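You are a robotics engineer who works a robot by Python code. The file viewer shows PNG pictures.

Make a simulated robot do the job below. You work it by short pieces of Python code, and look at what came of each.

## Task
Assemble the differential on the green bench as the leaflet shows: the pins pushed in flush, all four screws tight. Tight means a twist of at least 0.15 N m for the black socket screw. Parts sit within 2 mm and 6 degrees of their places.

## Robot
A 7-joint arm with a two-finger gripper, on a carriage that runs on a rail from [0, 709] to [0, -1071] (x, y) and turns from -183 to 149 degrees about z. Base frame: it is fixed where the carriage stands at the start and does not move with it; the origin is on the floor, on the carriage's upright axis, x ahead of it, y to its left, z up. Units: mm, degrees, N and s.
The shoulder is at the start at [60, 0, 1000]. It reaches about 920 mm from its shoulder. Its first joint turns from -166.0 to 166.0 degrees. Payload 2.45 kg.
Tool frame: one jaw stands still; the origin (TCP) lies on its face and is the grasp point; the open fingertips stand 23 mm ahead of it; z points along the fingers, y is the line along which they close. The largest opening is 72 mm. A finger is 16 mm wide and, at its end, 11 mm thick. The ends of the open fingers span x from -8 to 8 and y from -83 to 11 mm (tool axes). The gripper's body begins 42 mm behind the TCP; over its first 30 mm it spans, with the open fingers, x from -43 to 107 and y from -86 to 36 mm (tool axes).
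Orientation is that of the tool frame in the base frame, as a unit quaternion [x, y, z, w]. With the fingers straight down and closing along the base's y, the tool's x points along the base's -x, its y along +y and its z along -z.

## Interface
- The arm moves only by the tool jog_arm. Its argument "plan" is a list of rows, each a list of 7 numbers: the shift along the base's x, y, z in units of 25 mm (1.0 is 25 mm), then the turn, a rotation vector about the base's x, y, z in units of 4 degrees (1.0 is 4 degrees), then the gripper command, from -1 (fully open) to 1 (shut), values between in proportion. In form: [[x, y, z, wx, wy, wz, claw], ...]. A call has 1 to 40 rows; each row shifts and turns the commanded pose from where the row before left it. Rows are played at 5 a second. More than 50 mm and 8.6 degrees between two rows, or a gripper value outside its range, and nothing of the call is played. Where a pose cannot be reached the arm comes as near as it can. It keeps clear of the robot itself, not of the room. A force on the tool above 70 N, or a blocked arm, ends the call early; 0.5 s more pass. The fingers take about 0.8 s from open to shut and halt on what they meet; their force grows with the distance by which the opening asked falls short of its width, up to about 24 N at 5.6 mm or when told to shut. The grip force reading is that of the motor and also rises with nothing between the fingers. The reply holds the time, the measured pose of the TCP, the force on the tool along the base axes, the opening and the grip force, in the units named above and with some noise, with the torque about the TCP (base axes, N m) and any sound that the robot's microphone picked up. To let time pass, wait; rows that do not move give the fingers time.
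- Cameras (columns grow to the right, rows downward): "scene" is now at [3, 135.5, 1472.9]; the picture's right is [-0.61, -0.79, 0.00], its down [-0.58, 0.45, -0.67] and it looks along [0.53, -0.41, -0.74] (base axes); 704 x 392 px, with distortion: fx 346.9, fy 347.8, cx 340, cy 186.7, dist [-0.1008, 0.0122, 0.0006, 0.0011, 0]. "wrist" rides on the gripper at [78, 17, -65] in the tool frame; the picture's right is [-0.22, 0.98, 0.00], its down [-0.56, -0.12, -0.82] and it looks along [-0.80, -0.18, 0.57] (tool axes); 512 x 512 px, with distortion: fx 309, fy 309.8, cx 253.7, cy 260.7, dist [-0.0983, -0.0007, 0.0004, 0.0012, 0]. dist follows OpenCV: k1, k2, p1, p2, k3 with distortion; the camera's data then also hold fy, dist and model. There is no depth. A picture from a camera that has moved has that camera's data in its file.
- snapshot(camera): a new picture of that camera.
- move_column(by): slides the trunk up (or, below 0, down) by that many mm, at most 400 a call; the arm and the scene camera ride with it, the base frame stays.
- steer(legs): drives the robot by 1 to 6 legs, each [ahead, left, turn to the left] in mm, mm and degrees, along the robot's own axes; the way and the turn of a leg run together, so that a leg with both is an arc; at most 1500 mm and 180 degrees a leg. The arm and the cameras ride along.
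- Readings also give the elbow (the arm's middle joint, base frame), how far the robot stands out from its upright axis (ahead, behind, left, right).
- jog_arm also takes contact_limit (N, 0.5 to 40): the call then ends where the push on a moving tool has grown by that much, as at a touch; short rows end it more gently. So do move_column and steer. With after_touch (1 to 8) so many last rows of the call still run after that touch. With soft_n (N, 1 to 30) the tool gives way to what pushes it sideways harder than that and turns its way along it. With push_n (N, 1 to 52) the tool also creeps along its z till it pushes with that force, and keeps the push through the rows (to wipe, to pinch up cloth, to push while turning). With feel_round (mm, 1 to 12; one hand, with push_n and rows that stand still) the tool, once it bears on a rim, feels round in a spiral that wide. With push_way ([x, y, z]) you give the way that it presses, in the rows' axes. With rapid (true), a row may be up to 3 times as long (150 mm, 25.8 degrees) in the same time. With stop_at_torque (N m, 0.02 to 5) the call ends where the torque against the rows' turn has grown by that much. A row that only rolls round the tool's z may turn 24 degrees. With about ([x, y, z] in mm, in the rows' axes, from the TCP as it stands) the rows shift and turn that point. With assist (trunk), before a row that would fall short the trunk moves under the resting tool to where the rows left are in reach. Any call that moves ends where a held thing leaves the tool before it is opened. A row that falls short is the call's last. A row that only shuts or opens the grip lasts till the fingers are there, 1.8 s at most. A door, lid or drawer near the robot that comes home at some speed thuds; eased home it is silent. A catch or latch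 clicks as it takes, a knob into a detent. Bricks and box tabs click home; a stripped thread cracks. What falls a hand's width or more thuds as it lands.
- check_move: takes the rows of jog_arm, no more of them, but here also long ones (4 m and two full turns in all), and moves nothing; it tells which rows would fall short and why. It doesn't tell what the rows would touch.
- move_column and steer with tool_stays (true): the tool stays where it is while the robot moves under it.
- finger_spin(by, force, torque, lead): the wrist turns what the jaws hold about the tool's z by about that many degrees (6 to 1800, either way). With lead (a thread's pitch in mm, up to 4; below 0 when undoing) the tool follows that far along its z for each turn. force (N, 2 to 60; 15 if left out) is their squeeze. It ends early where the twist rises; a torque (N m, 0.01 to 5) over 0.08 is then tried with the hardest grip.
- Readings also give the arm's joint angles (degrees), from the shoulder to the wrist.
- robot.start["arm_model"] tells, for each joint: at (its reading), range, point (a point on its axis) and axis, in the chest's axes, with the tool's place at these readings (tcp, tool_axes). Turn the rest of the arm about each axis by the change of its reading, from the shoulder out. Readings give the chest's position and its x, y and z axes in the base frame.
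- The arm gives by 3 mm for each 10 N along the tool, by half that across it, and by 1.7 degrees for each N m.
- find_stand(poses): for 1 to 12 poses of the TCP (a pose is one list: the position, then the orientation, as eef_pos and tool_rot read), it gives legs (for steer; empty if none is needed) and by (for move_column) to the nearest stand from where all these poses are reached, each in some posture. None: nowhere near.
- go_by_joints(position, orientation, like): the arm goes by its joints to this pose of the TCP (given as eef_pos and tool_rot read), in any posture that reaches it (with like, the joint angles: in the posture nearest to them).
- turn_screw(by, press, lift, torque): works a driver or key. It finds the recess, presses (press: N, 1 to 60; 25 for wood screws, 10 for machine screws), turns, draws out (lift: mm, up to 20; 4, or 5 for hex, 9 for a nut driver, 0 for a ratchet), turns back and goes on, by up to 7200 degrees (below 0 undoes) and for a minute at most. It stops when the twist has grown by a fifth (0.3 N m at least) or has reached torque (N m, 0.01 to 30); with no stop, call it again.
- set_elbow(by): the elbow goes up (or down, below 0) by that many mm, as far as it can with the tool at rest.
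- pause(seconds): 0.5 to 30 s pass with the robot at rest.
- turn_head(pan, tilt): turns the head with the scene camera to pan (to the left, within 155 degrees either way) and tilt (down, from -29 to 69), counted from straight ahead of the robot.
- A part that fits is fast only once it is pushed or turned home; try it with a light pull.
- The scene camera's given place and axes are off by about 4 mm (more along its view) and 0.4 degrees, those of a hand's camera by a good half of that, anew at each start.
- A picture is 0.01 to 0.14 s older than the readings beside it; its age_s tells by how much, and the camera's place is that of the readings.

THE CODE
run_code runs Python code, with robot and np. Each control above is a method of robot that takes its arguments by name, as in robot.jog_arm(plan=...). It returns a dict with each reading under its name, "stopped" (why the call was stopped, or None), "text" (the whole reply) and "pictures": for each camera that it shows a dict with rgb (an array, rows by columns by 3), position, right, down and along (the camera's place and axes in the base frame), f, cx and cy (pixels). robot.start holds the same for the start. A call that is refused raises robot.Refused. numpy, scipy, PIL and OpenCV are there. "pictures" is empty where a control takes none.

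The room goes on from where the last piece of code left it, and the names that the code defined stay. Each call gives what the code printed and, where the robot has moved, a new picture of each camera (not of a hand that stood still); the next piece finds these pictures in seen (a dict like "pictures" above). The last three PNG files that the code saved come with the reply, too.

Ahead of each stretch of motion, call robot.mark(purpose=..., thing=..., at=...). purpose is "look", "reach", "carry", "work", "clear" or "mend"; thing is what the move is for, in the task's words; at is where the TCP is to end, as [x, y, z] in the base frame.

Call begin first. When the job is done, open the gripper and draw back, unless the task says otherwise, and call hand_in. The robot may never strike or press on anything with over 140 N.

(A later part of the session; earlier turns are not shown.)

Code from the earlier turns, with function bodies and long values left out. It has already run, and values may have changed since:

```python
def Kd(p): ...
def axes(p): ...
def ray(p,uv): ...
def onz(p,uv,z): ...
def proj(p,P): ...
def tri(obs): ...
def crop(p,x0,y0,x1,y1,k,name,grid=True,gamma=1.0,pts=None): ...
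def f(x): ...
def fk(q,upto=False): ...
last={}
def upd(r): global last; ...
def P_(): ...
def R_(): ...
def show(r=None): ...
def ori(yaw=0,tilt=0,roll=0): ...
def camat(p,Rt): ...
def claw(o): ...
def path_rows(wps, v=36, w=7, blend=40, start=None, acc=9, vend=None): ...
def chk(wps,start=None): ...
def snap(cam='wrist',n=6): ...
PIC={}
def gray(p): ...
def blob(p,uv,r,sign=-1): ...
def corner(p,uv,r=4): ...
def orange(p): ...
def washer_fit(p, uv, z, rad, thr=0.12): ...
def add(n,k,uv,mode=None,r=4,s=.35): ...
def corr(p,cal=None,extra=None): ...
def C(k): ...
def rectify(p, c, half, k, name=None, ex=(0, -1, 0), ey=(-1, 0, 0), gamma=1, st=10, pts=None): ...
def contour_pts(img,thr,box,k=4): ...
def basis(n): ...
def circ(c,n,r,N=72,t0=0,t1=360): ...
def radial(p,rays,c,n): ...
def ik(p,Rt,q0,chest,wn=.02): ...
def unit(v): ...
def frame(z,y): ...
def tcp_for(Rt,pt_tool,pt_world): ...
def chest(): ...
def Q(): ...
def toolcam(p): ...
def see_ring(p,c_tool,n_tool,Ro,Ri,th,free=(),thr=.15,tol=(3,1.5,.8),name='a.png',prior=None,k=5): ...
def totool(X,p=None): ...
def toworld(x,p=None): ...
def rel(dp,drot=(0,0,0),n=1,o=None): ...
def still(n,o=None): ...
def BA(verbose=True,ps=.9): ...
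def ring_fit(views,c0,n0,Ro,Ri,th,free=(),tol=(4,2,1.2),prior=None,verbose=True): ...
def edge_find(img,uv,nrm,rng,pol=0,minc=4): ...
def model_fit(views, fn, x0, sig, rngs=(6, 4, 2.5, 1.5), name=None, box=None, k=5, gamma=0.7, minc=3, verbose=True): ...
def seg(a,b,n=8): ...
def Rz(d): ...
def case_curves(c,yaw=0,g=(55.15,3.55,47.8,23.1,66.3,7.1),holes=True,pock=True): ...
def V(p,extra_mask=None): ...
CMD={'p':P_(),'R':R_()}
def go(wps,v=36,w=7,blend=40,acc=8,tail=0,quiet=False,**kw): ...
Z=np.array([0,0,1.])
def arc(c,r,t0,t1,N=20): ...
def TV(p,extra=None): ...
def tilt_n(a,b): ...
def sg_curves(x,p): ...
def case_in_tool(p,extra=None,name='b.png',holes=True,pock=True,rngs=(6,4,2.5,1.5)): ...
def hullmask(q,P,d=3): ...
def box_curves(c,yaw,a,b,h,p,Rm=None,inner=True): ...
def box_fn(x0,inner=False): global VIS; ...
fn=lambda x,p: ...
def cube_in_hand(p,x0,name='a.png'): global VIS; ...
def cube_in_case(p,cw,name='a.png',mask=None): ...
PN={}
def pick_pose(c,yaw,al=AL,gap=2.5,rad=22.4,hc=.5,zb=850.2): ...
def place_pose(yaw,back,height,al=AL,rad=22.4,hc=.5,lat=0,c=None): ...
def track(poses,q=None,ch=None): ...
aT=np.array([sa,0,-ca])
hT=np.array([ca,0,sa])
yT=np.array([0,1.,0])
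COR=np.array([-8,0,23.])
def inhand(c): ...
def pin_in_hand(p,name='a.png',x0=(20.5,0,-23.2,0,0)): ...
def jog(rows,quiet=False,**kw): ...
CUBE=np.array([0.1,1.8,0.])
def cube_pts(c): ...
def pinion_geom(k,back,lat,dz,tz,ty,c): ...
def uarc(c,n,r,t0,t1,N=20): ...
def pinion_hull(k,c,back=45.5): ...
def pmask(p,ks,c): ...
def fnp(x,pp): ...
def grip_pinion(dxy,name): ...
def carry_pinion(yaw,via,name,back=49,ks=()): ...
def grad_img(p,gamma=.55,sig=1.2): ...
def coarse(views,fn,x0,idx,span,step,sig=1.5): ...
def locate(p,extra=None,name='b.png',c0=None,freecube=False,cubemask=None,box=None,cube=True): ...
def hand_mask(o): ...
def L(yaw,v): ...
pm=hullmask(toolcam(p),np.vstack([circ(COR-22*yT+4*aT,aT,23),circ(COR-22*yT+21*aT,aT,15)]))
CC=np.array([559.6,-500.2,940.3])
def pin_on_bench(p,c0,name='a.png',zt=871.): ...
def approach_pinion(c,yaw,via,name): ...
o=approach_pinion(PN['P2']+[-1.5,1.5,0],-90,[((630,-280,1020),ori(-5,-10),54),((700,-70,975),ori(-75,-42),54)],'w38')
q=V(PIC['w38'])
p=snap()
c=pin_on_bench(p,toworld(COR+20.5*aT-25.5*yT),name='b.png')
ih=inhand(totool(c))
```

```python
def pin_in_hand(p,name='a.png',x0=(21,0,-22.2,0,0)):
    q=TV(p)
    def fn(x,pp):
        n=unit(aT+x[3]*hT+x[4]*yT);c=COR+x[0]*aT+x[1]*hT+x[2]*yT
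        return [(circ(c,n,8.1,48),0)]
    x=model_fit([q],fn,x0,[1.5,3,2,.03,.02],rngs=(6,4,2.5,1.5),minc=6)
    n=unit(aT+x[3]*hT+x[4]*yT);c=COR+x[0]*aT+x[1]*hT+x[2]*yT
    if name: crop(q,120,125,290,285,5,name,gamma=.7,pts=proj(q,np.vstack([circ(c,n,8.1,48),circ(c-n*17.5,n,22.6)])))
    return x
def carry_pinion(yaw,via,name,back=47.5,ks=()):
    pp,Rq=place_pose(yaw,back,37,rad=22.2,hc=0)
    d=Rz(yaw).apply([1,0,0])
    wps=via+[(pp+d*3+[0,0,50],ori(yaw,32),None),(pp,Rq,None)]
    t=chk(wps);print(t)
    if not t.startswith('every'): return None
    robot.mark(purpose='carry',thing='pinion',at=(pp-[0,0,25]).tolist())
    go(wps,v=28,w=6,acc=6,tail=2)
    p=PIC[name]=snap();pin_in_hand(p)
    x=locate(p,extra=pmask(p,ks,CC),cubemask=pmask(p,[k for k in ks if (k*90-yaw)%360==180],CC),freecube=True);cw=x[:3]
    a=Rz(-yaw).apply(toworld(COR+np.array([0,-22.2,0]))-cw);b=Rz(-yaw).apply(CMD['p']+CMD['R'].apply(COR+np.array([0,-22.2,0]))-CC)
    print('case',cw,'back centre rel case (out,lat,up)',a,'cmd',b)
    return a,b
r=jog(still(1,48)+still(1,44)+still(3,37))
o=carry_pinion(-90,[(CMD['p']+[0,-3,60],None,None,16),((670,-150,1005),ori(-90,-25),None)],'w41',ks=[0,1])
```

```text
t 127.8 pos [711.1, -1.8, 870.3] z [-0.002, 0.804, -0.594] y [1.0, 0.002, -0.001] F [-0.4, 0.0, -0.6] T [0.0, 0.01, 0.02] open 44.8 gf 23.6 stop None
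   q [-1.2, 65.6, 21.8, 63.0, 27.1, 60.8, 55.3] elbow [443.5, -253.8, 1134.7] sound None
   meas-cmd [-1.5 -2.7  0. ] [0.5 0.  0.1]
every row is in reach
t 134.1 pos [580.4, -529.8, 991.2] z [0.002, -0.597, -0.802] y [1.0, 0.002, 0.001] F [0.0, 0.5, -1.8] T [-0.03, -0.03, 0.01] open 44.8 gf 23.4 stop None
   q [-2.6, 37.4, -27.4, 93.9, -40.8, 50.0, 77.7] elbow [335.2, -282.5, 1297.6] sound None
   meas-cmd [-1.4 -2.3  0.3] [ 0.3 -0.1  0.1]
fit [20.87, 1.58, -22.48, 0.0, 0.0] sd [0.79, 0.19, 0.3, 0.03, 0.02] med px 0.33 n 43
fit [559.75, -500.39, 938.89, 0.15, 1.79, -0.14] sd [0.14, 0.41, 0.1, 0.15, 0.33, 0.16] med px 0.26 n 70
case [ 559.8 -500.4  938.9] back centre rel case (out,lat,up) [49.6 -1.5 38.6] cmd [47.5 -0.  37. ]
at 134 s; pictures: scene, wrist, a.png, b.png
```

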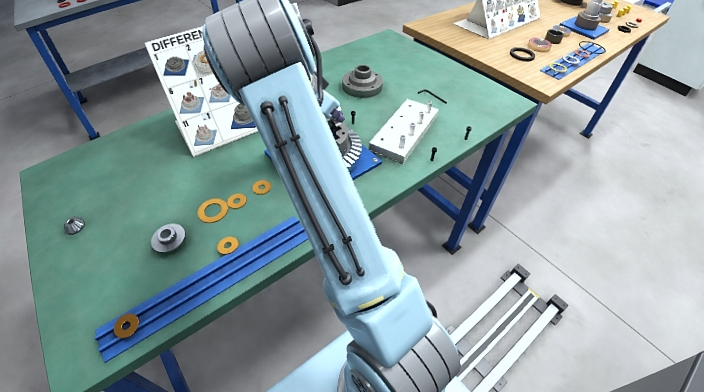

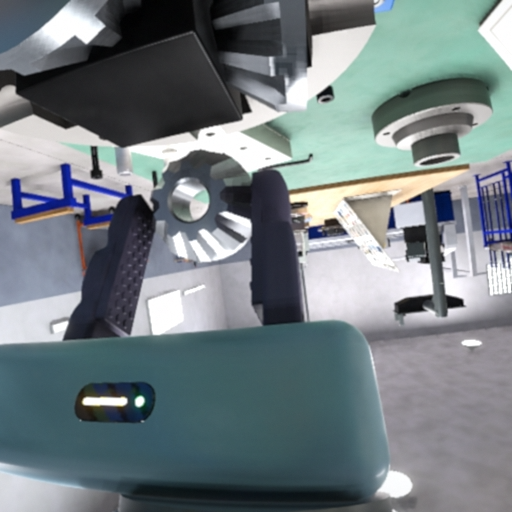

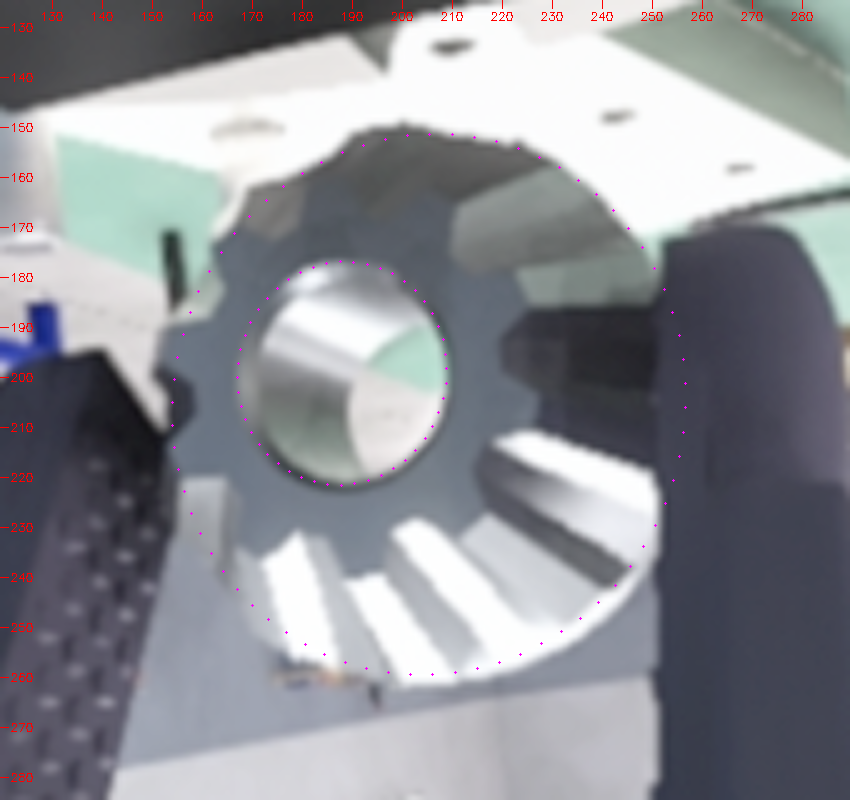

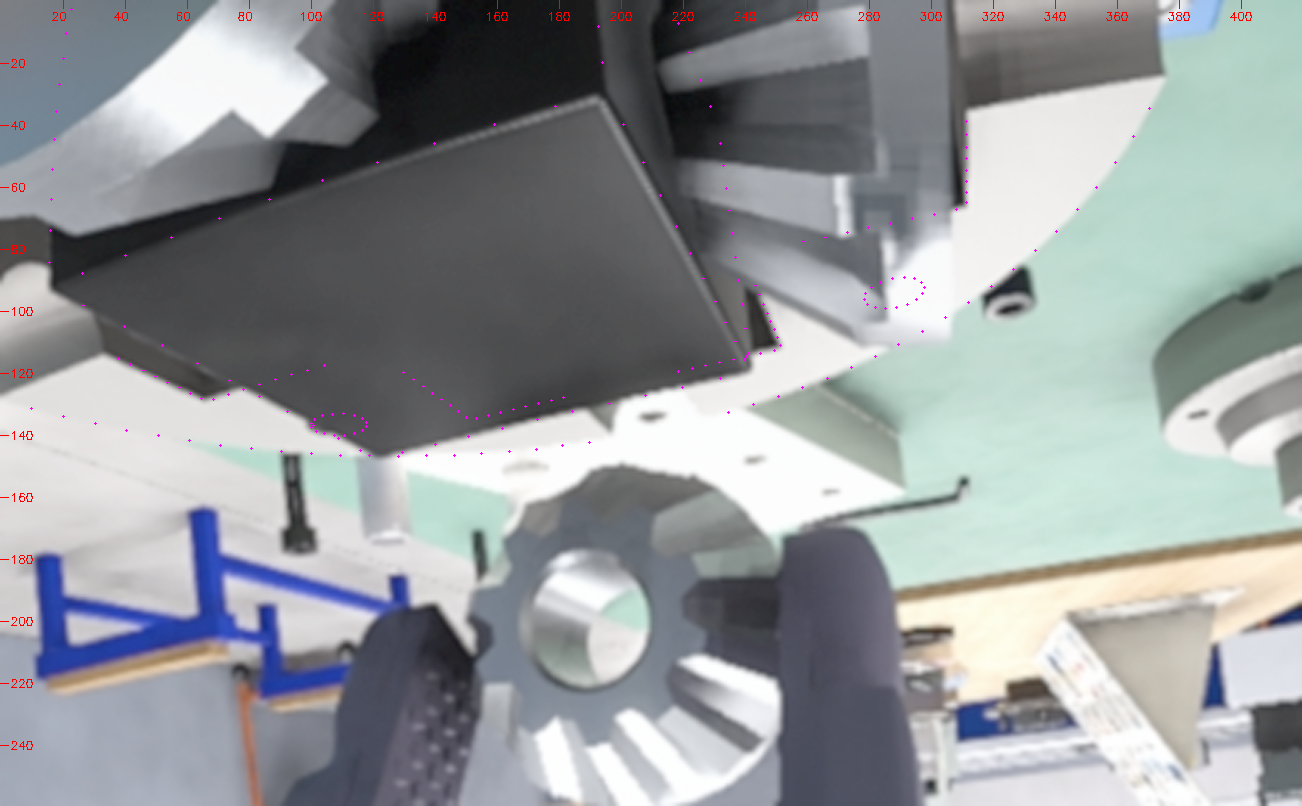

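```python
CMD['p']=CMD['p']+[-1.5,-2.2,0]
def lower_pinion(yaw,d1,down,name,ks):
    r=jog(rel(L(yaw,d1),n=3)+rel((0,0,-down),n=7)+still(1),contact_limit=3.5)
    p=PIC[name]=snap()
    x=locate(p,extra=pm|pmask(p,ks,CC),cubemask=pmask(p,[k for k in ks if (k*90-yaw)%360==180],CC),freecube=True,box=(0,20,440,300));cw=x[:3]
    print('back centre rel case (out,lat,up)',Rz(-yaw).apply(toworld(COR+np.array([0,-22.2,0]))-cw),'reading',Rz(-yaw).apply(toworld(COR+np.array([0,-22.2,0]))-CC))
lower_pinion(-90,(-5.2,1.3,-6),20,'w42',[0,1])
```

```text
t 136.5 pos [582.8, -523.8, 965.1] z [0.003, -0.596, -0.803] y [1.0, 0.002, 0.002] F [0.3, -0.5, 0.5] T [-0.01, 0.02, 0.05] open 44.8 gf 23.0 stop None
   q [-3.3, 39.7, -27.6, 95.2, -40.3, 46.9, 81.1] elbow [345.0, -277.5, 1286.0] sound None
   meas-cmd [1.2 0.7 0.2] [ 0.4 -0.1  0.1]
fit [560.09, -499.81, 939.7, 0.58, 1.79, -0.16] sd [0.05, 0.11, 0.08, 0.11, 0.36, 0.2] med px 0.17 n 70
back centre rel case (out,lat,up) [44.2  0.6 11.7] reading [43.8  1.1 11.1]
at 137 s; pictures: scene, wrist, b.png
```

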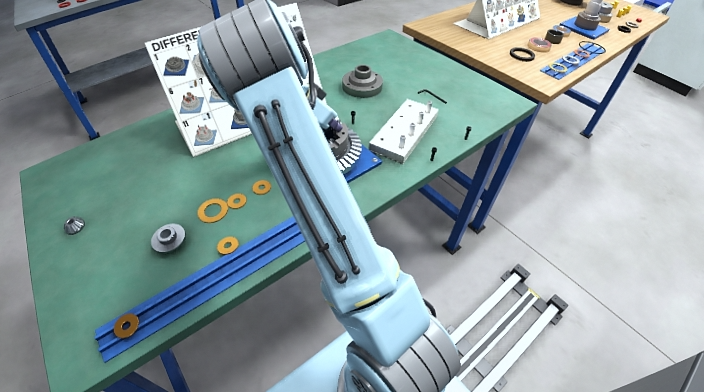

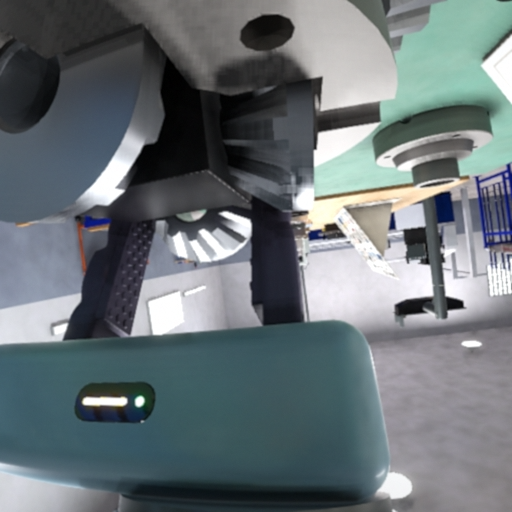

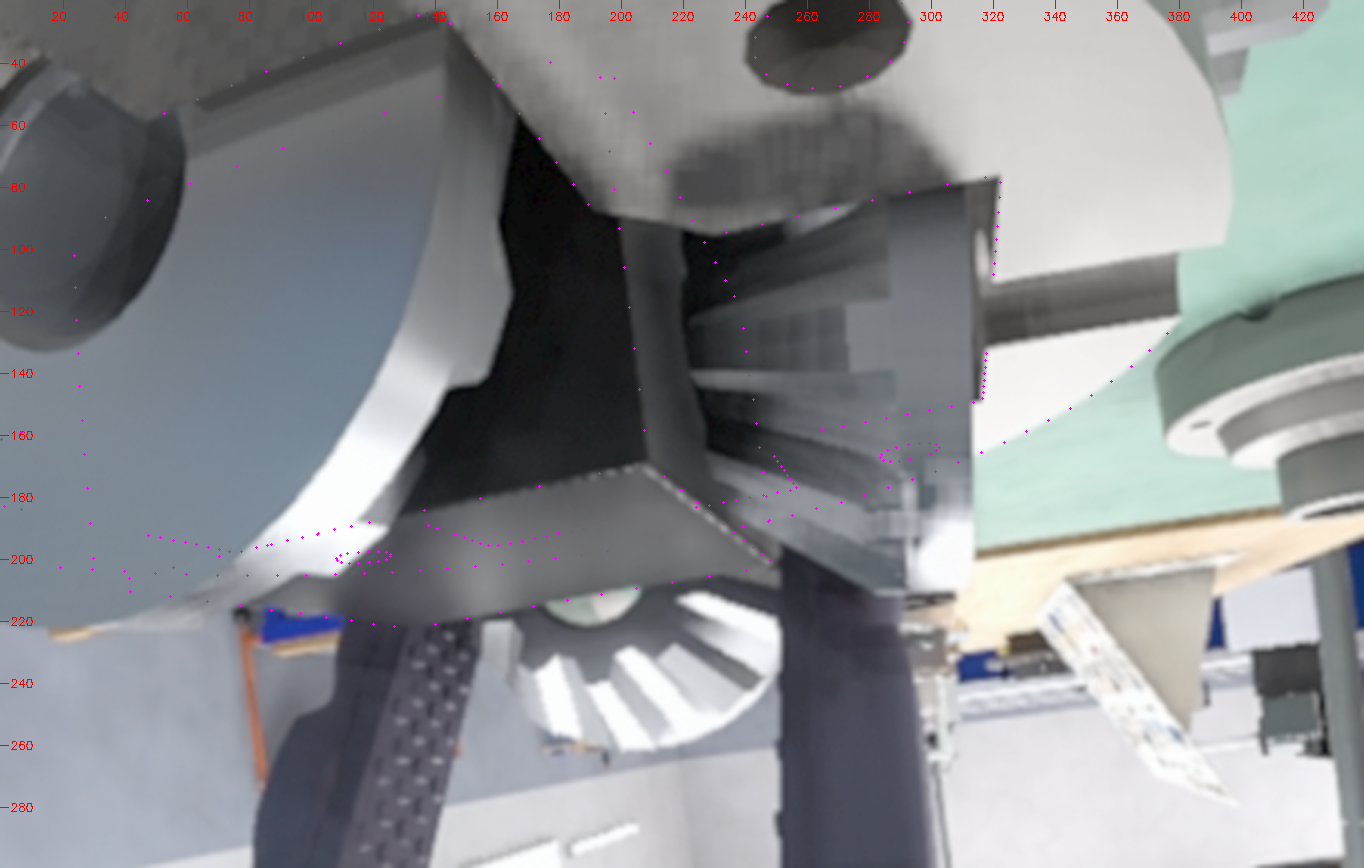

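```python
robot.mark(purpose='clear',thing='pinion',at=[575,-510,1025])
r=jog(still(3,52))
p0=CMD['p']
r=go([(p0+L(-90,(0,1.5,22)),None,None),(np.array([578,-505,1022]),ori(-100,-3),54)],v=22,acc=7,tail=1,blend=12)
p=PIC['w43']=snap();PIC['s43']=snap('scene')
x=locate(p,extra=pmask(p,[0,1,3],CC),cubemask=pmask(p,[0,1],CC),freecube=True,name=None);cw=x[:3]
crop(p,60,0,380,240,4,'b.png',gamma=.7)
q=V(PIC['w42']);c42=np.array([560.09,-499.81,939.7])
def fnp(x,pp):
    b,n=pinion_geom(0,x[0],x[1],x[2],x[3],x[4],c42);s=np.sign(np.cross(n,Z)@(pp['position']-b))
    return [(uarc(b,n,x[5],0,s*85,30),0),(uarc(b+n*x[6],n,14.3,s*10,s*85,20),0)]
xp=model_fit([q],fnp,[46,0,0,0,0,22.5,22],[2,.3,.5,.03,.03,.2,2],name='a.png',box=(190,60,340,225),k=7,rngs=(5,3,2,1.5))
```

```text
t 137.5 pos [582.8, -523.8, 965.0] z [0.002, -0.597, -0.802] y [1.0, 0.002, 0.001] F [0.7, 0.2, 0.1] T [-0.03, -0.02, -0.01] open 51.4 gf 0.0 stop None
   q [-3.3, 39.7, -27.6, 95.2, -40.3, 46.9, 81.1] elbow [345.0, -277.5, 1286.0] sound None
   meas-cmd [1.2 0.7 0.1] [ 0.3 -0.1  0.1]
t 140.2 pos [578.3, -504.6, 1022.3] z [0.016, 0.053, -0.998] y [0.985, -0.173, 0.007] F [0.2, 0.2, 0.5] T [-0.02, 0.0, 0.0] open 53.7 gf 0.1 stop None
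   q [21.1, 34.3, -5.9, 82.0, -14.1, 76.1, 49.4] elbow [302.4, -373.1, 1312.7] sound None
   meas-cmd [0.3 0.4 0.3] [ 0.1 -0.4  0. ]
fit [560.32, -501.86, 939.17, 0.41, 1.2, -0.05] sd [0.06, 0.06, 0.13, 0.13, 0.12, 0.22] med px 0.31 n 202
fit [45.25, -0.03, 0.21, 0.01, 0.01, 22.5, 21.16] sd [0.45, 0.3, 0.36, 0.02, 0.02, 0.2, 0.29] med px 0.49 n 30
at 140 s; pictures: scene, wrist, b.png, a.png
```

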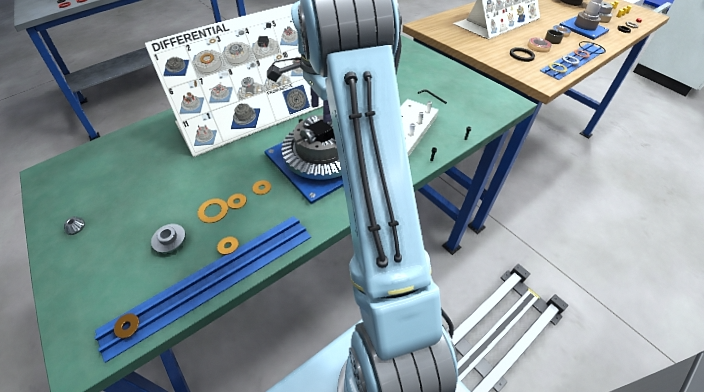

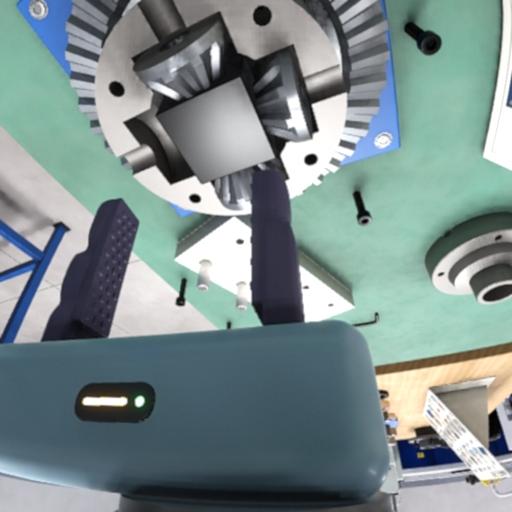

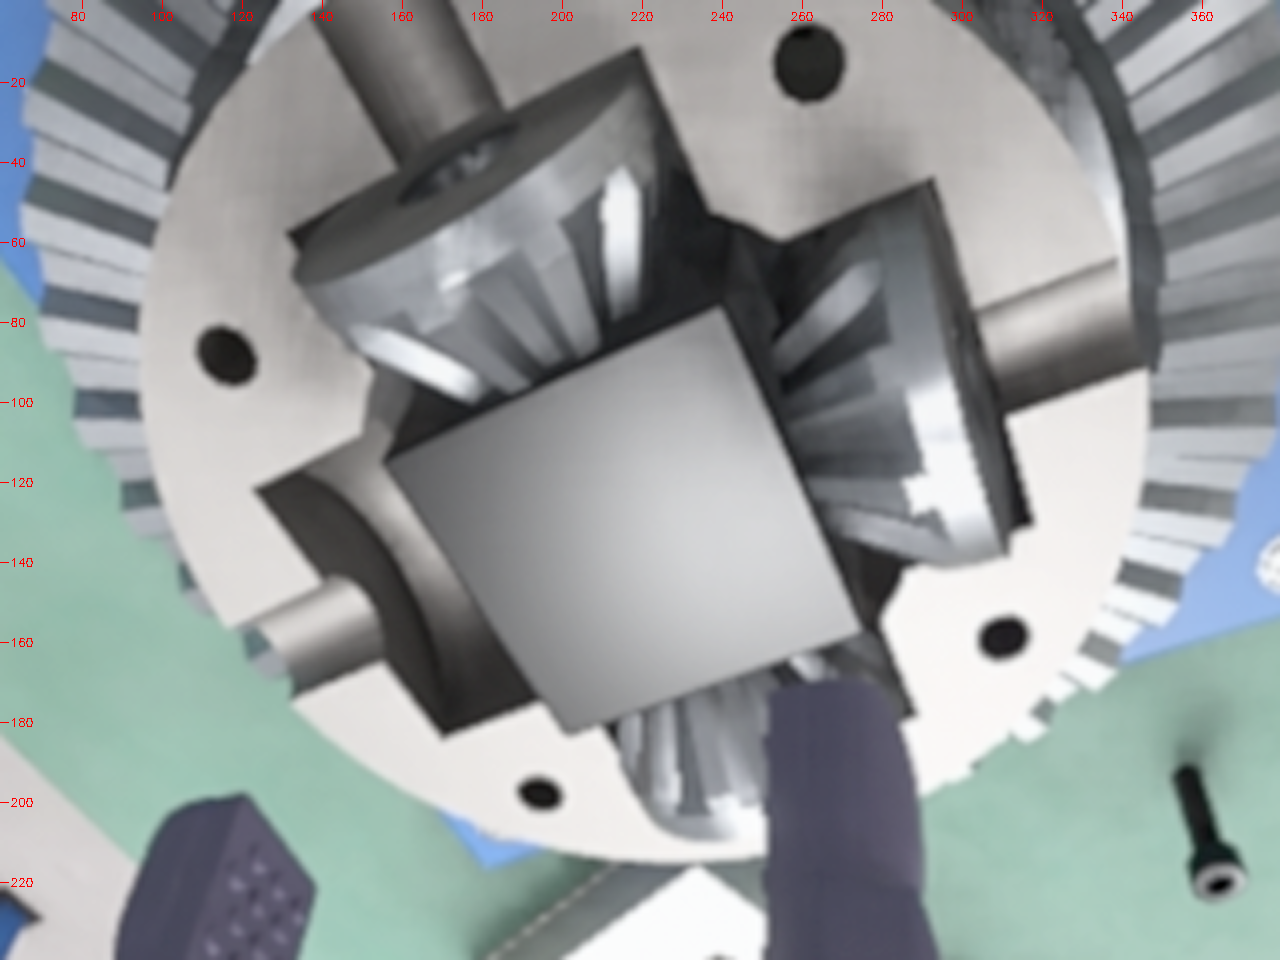

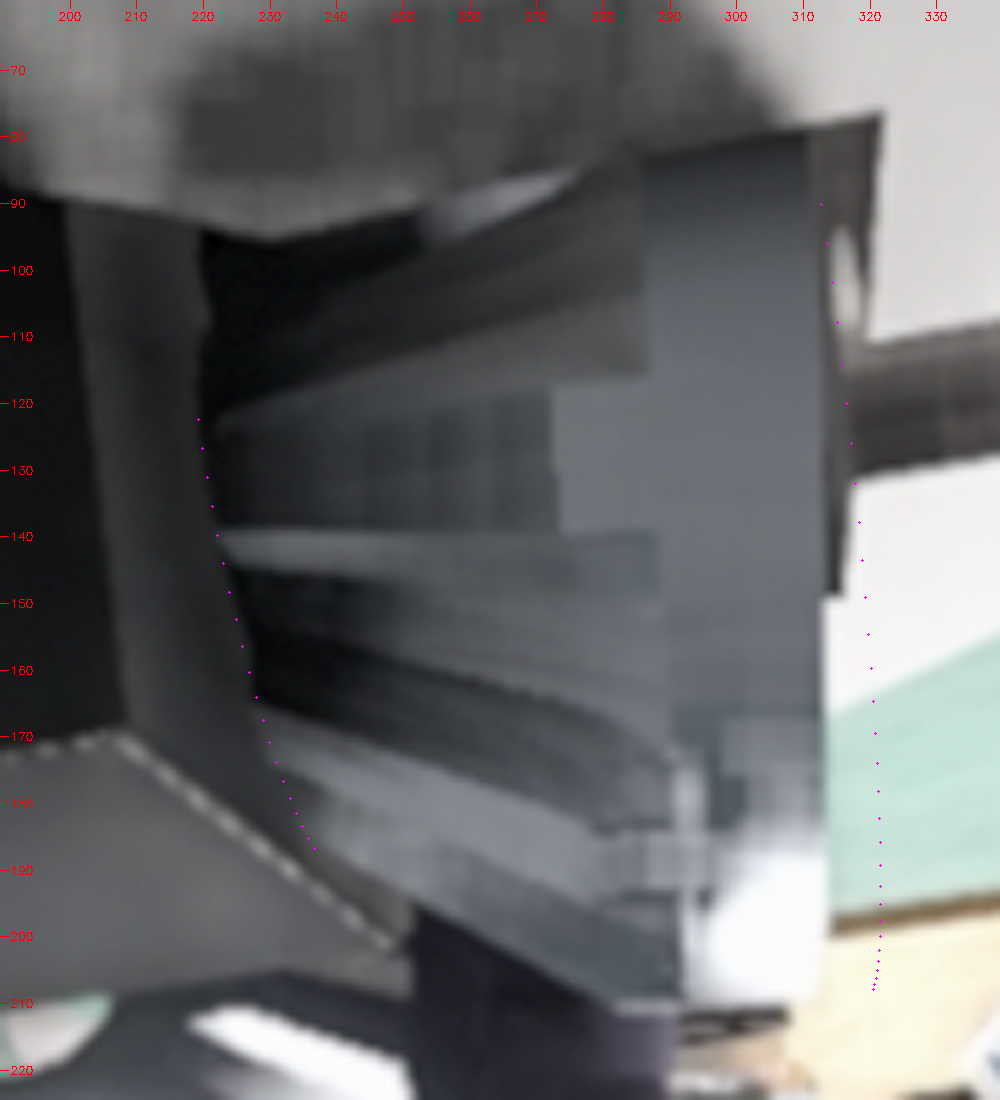

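```python
xp=model_fit([q],fnp,[44.8,0,-.3,.1,0,22.6,21],[2,.3,.5,.1,.03,.2,2],name='a.png',box=(190,60,340,225),k=6,rngs=(3,2,1.5))
q=V(PIC['w43']);c43=cw.copy()
def fit_backs(p,cw,ks,name='b.png',box=(60,0,380,240),span=80):
    q=V(p);U=[];out={}
    for k in ks:
        def fn(x,pp):
            b,n=pinion_geom(k,x[0],x[1],x[2],x[3],x[4],cw);return [(uarc(b,n,22.6,-span,span,40),0)]
        x=coarse([q],lambda x,pp:fn([x[0],0,-.3,x[1]*.03,0],pp),[45,1.5],[0,1],(2,3),.25,sig=1.)
        x=model_fit([q],fn,[x[0],0,-.3,x[1]*.03,0],[2,.3,.3,.1,.03],rngs=(2,1.5),verbose=False);U.append(proj(q,fn(x,q)[0][0]));out[k]=x
        print(k,'back %.1f lat %.1f dz %.1f lean %.1f deg yaw %.1f deg; top at %.1f, bottom at %.1f'%(x[0],x[1],x[2],np.degrees(x[3]),np.degrees(x[4]),x[0]-22.6*x[3],x[0]+22.6*x[3]))
    if name: crop(q,*box,min(6,1300/(box[2]-box[0])),name,gamma=.7,pts=np.vstack(U))
    return out
fit_backs(PIC['w43'],c43,[0,1]);
```

```text
fit [45.35, 0.01, -0.35, 0.11, 0.01, 22.59, 20.91] sd [0.37, 0.3, 0.34, 0.01, 0.01, 0.2, 0.27] med px 0.28 n 45
0 back 45.0 lat 0.0 dz -0.3 lean 4.7 deg yaw 1.9 deg; top at 43.1, bottom at 46.9
1 back 45.4 lat 0.5 dz -0.1 lean 3.0 deg yaw -1.1 deg; top at 44.2, bottom at 46.6
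at 140 s; pictures: a.png, b.png
```

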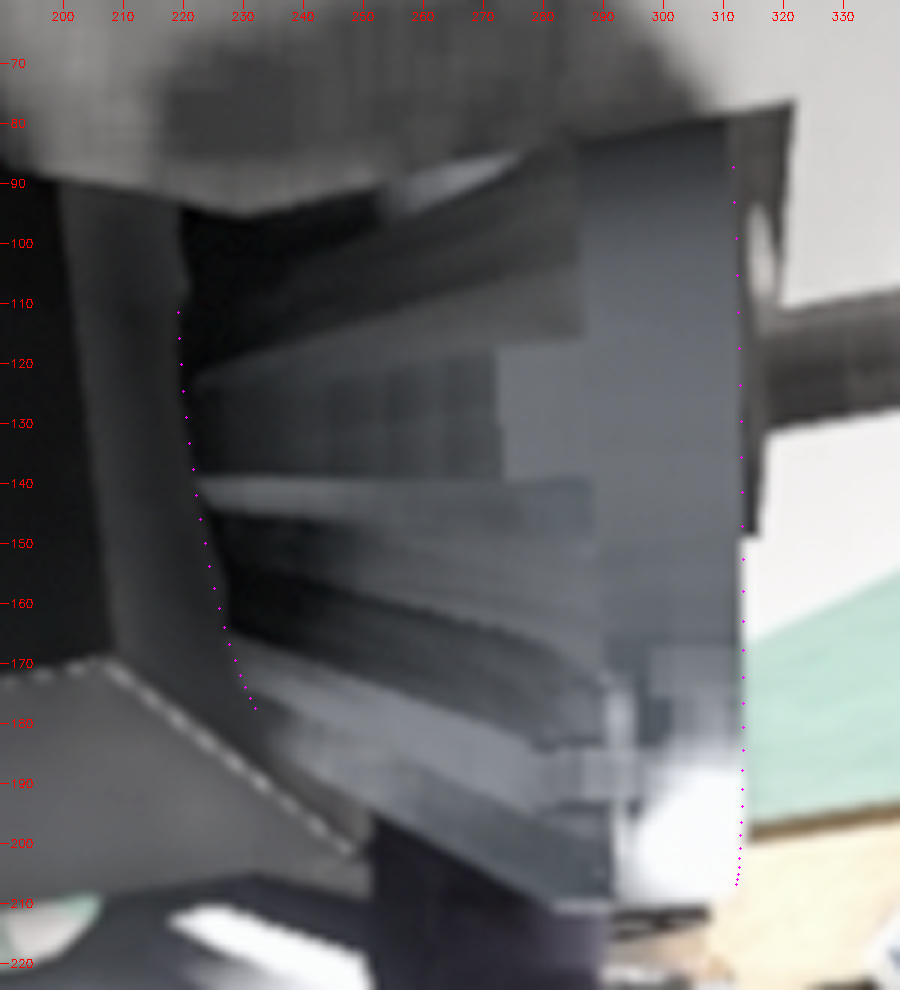

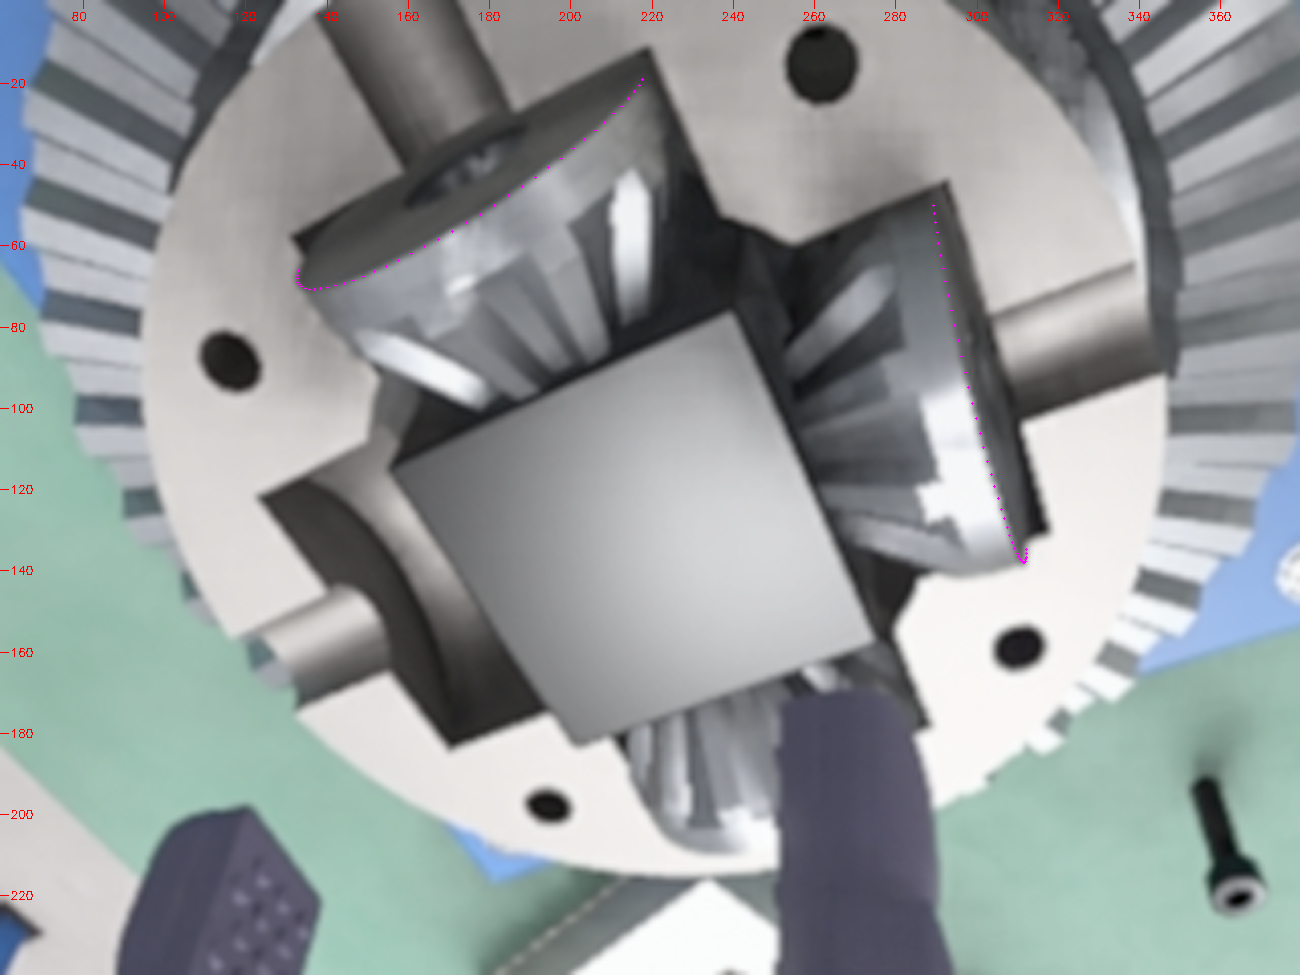

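```python
CUBE[:]=[.3,1.1,-.1]
def approach_pinion(c,yaw,via,name):
    pg,Rg=pick_pose(c,yaw,gap=4)
    wps=via+[(pg+[0,0,70],Rg,55),(pg+[0,0,20],Rg,55)]
    t=chk(wps);print(t)
    if not t.startswith('every'): return None
    robot.mark(purpose='reach',thing='pinion',at=pg.tolist())
    go(wps,v=32,tail=1)
    PIC[name]=snap()
    c=pin_on_bench(PIC[name],c);pg2,_=pick_pose(c,yaw,gap=4);print(pg2-P_(),pg2-CMD['p'])
    return c,(pg2-.4*P_()-.6*CMD['p'])[:2]
o=approach_pinion(PN['P1'],-155,[((650,-200,1010),ori(-130,-30),55)],'w44')
```

```text
every row is in reach
t 145.4 pos [727.2, 53.0, 891.7] z [0.727, 0.339, -0.597] y [0.421, -0.907, -0.003] F [0.0, 0.4, 0.3] T [-0.01, -0.01, -0.02] open 54.9 gf 0.1 stop None
   q [-12.4, 55.7, 24.4, 83.5, 53.5, -20.7, 123.3] elbow [401.9, -183.4, 1198.5] sound None
   meas-cmd [-2.1 -1.2  1.3] [ 0.3 -0.2 -0.1]
fit [730.06, 85.32, 7.37] sd [0.09, 0.07, 0.06] med px 0.17 n 48
[  2.2   2.9 -21.3] [  0.1   1.7 -20. ]
at 145 s; pictures: scene, wrist, a.png
```

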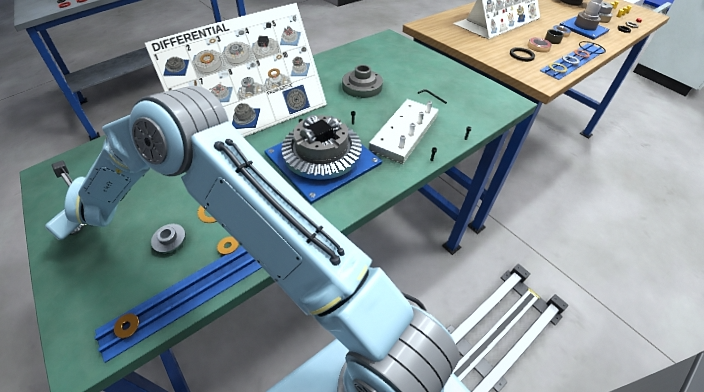

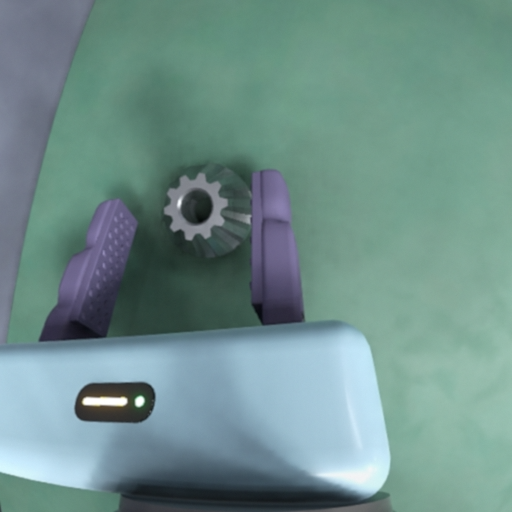

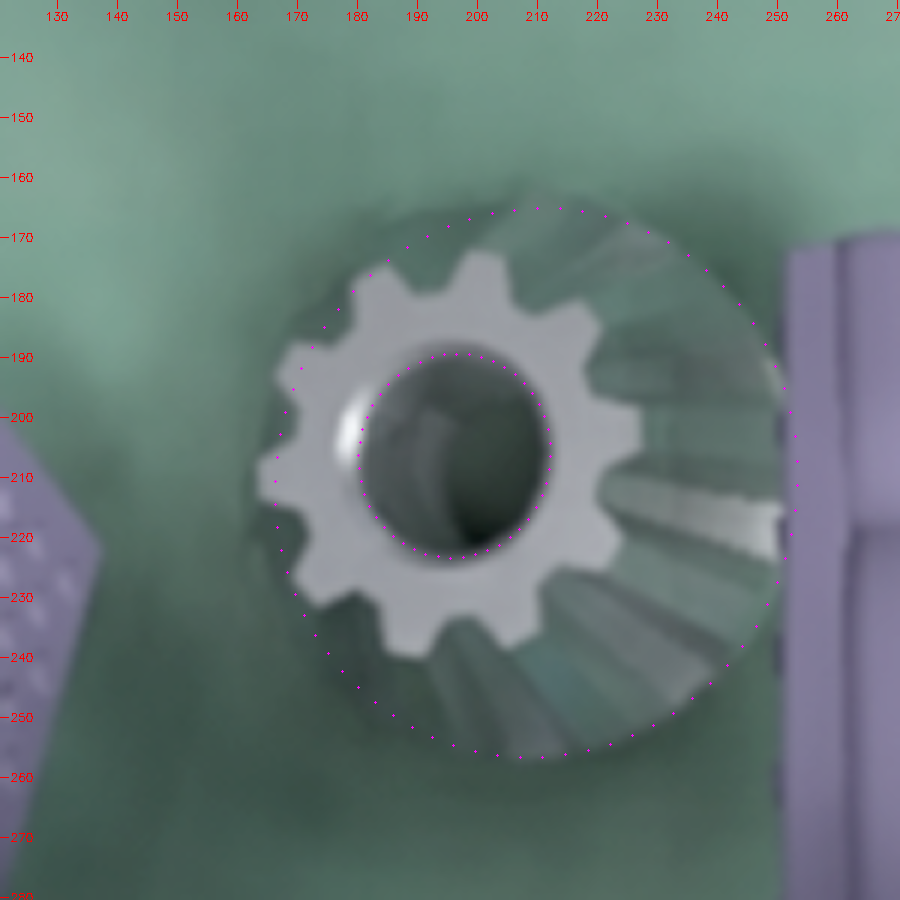

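```python
ih=grip_pinion(o[1],'w45')
if abs(ih[1])<2 and last['stopped'] and ih[0]>19:
    r=jog(still(1,48)+still(1,44)+still(3,37))
    o=carry_pinion(-180,[(CMD['p']+[-3,-3,60],None,None,16),((640,-170,1010),ori(-165,-15),None)],'w46',ks=[0,1,3])
```

```text
t 148.0 pos [730.2, 57.1, 869.3] z [0.727, 0.339, -0.597] y [0.421, -0.907, -0.003] F [1.0, 0.2, 0.3] T [0.0, 0.0, 0.0] open 54.9 gf 0.1 stop stopped in row 10: the force on the tool changed by as much as was asked; the commanded pose now lies on the row's line, as far along as the tool got
   q [-11.9, 58.8, 26.0, 82.1, 51.4, -22.6, 124.5] elbow [416.1, -186.2, 1179.3] sound None
   meas-cmd [-0.   0.8 -0. ] [ 0.3 -0.2 -0.1]
fit [729.54, 84.36, 7.43] sd [0.08, 0.08, 0.06] med px 0.25 n 45
in hand a,h,y [ 21.8  -2.7 -25. ] corner z 849.1463127760657
at 148 s; pictures: scene, wrist
```

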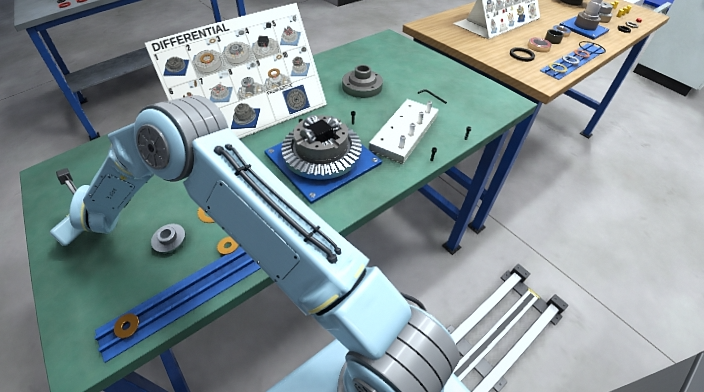

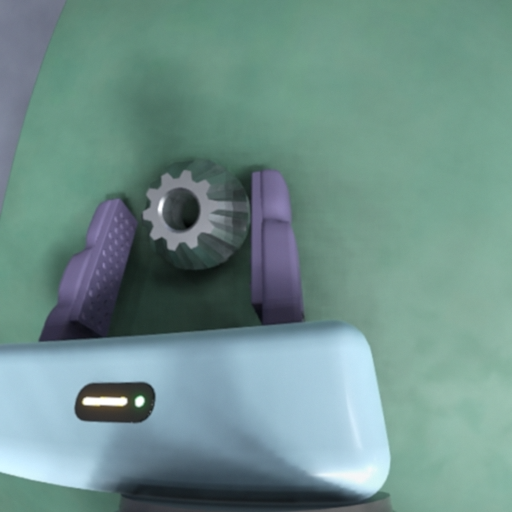

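```python
r=jog(rel(L(-155,(1.6,0,-.3)),n=1)+still(1))
p=snap();c=pin_on_bench(p,toworld(COR+20.5*aT-25.5*yT),name=None);ih=inhand(totool(c));print(ih)
if abs(ih[1])<2.2 and ih[0]>19.3:
    r=jog(still(1,48)+still(1,44)+still(3,37))
    o=carry_pinion(-180,[(CMD['p']+[-3,-3,60],None,None,16),((640,-170,1010),ori(-165,-15),None)],'w46',ks=[0,1,3])
```

```text
t 148.4 pos [728.9, 55.9, 871.3] z [0.727, 0.339, -0.597] y [0.421, -0.907, -0.003] F [0.6, -0.8, 0.3] T [-0.01, -0.02, -0.01] open 54.9 gf 0.0 stop None
   q [-11.6, 58.7, 26.3, 82.6, 51.0, -22.9, 124.8] elbow [412.9, -187.0, 1180.3] sound None
   meas-cmd [0.1 0.2 2.3] [ 0.3 -0.2 -0.1]
fit [729.42, 85.1, 7.52] sd [0.08, 0.1, 0.06] med px 0.46 n 48
[ 19.8  -0.8 -26.3]
t 150.0 pos [729.0, 56.1, 871.6] z [0.725, 0.337, -0.601] y [0.42, -0.907, -0.002] F [-0.8, 1.2, 3.0] T [0.13, 0.03, 0.04] open 43.7 gf 23.3 stop None
   q [-11.9, 58.5, 25.8, 82.4, 51.6, -22.2, 124.3] elbow [411.8, -184.6, 1178.4] sound None
   meas-cmd [0.2 0.4 2.6] [ 0.1  0.  -0.2]
every row is in reach
t 157.0 pos [532.9, -522.4, 992.0] z [-0.598, -0.001, -0.802] y [-0.001, -1.0, 0.003] F [0.4, -0.5, -1.7] T [-0.03, -0.03, -0.01] open 43.7 gf 22.4 stop None
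   q [1.2, 54.3, -45.6, 68.9, -29.5, 121.2, 95.1] elbow [403.4, -313.5, 1211.8] sound None
   meas-cmd [0.6 0.  1.1] [-0.1 -0.3 -0.1]
fit [22.08, 0.32, -21.32, 0.0, 0.0] sd [0.61, 0.14, 0.23, 0.02, 0.02] med px 0.11 n 45
fit [558.64, -499.55, 940.42, 1.12, 1.69, 0.44] sd [0.37, 0.15, 0.11, 0.3, 0.18, 0.22] med px 0.2 n 68
case [ 558.6 -499.6  940.4] back centre rel case (out,lat,up) [45.9  0.7 37.9] cmd [47.5 -0.  37. ]
at 157 s; pictures: scene, wrist, a.png, b.png
```

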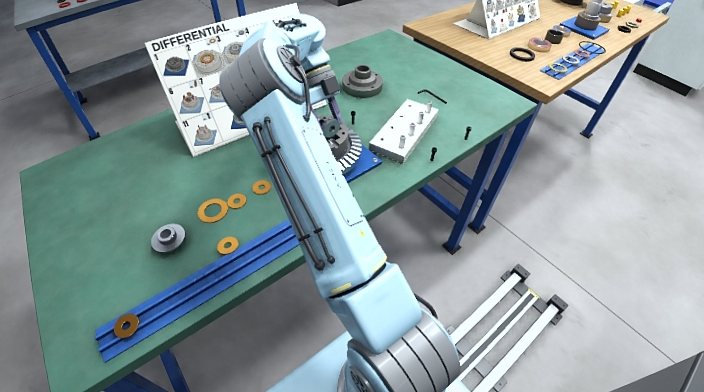

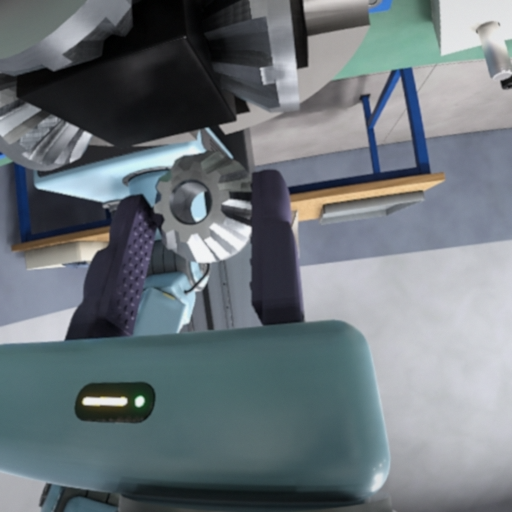

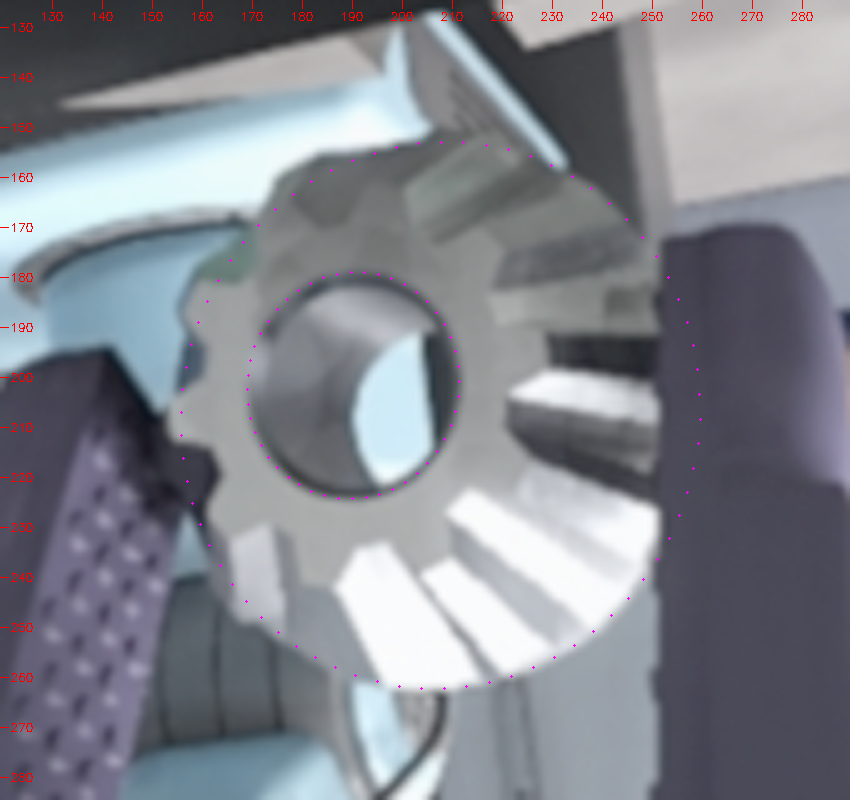

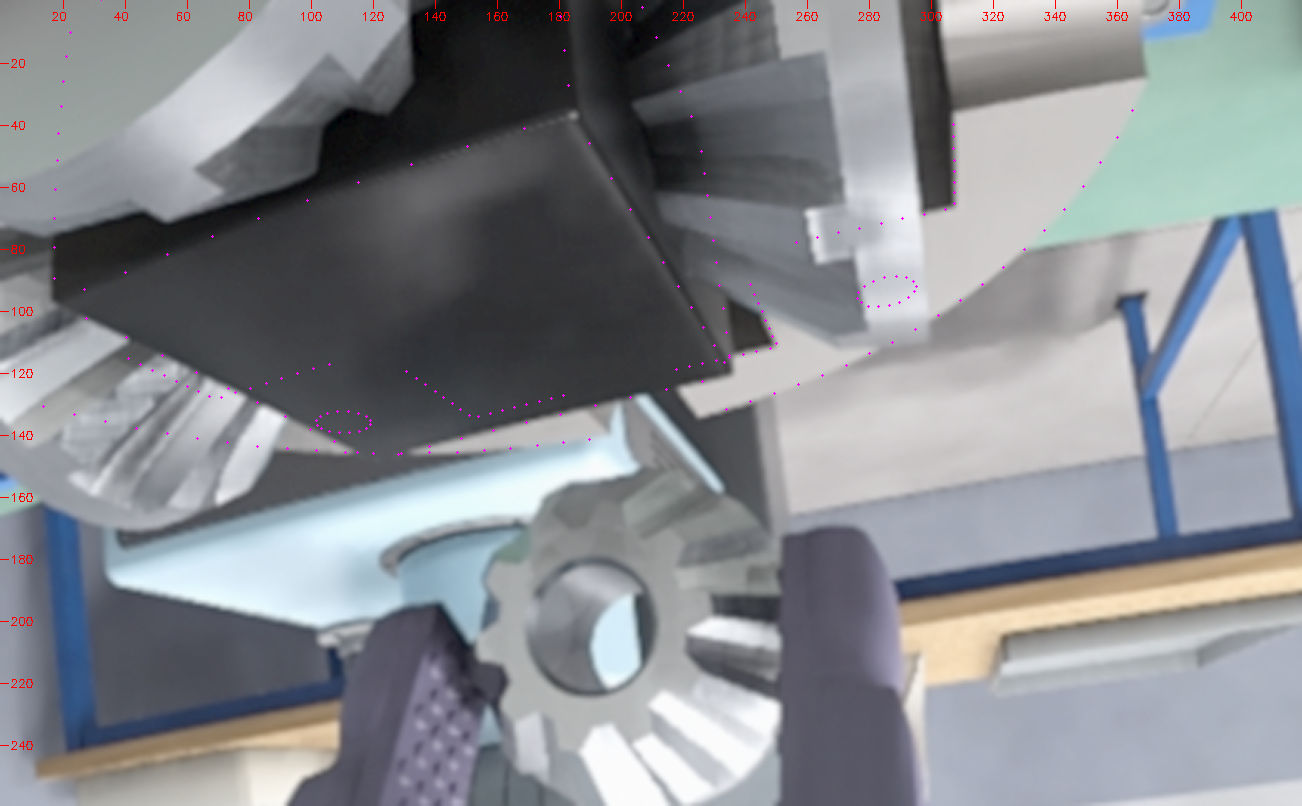

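```python
lower_pinion(-180,(-2.0,-1.,-6),19,'w47',[0,1,3])
```

```text
t 159.6 pos [534.8, -521.2, 968.9] z [-0.596, -0.001, -0.803] y [-0.001, -1.0, 0.003] F [-0.5, 0.4, -1.6] T [-0.06, -0.01, 0.01] open 43.7 gf 23.1 stop None
   q [0.9, 56.2, -45.5, 70.2, -26.0, 117.3, 97.6] elbow [413.2, -308.3, 1202.8] sound None
   meas-cmd [0.5 0.2 3. ] [-0.1 -0.4 -0.1]
fit [560.2, -499.38, 940.81, 1.18, 0.33, -0.06] sd [0.15, 0.07, 0.13, 0.43, 0.15, 0.2] med px 0.34 n 55
back centre rel case (out,lat,up) [45.5 -0.4 14.3] reading [44.9 -1.2 14.9]
at 160 s; pictures: scene, wrist, b.png
```

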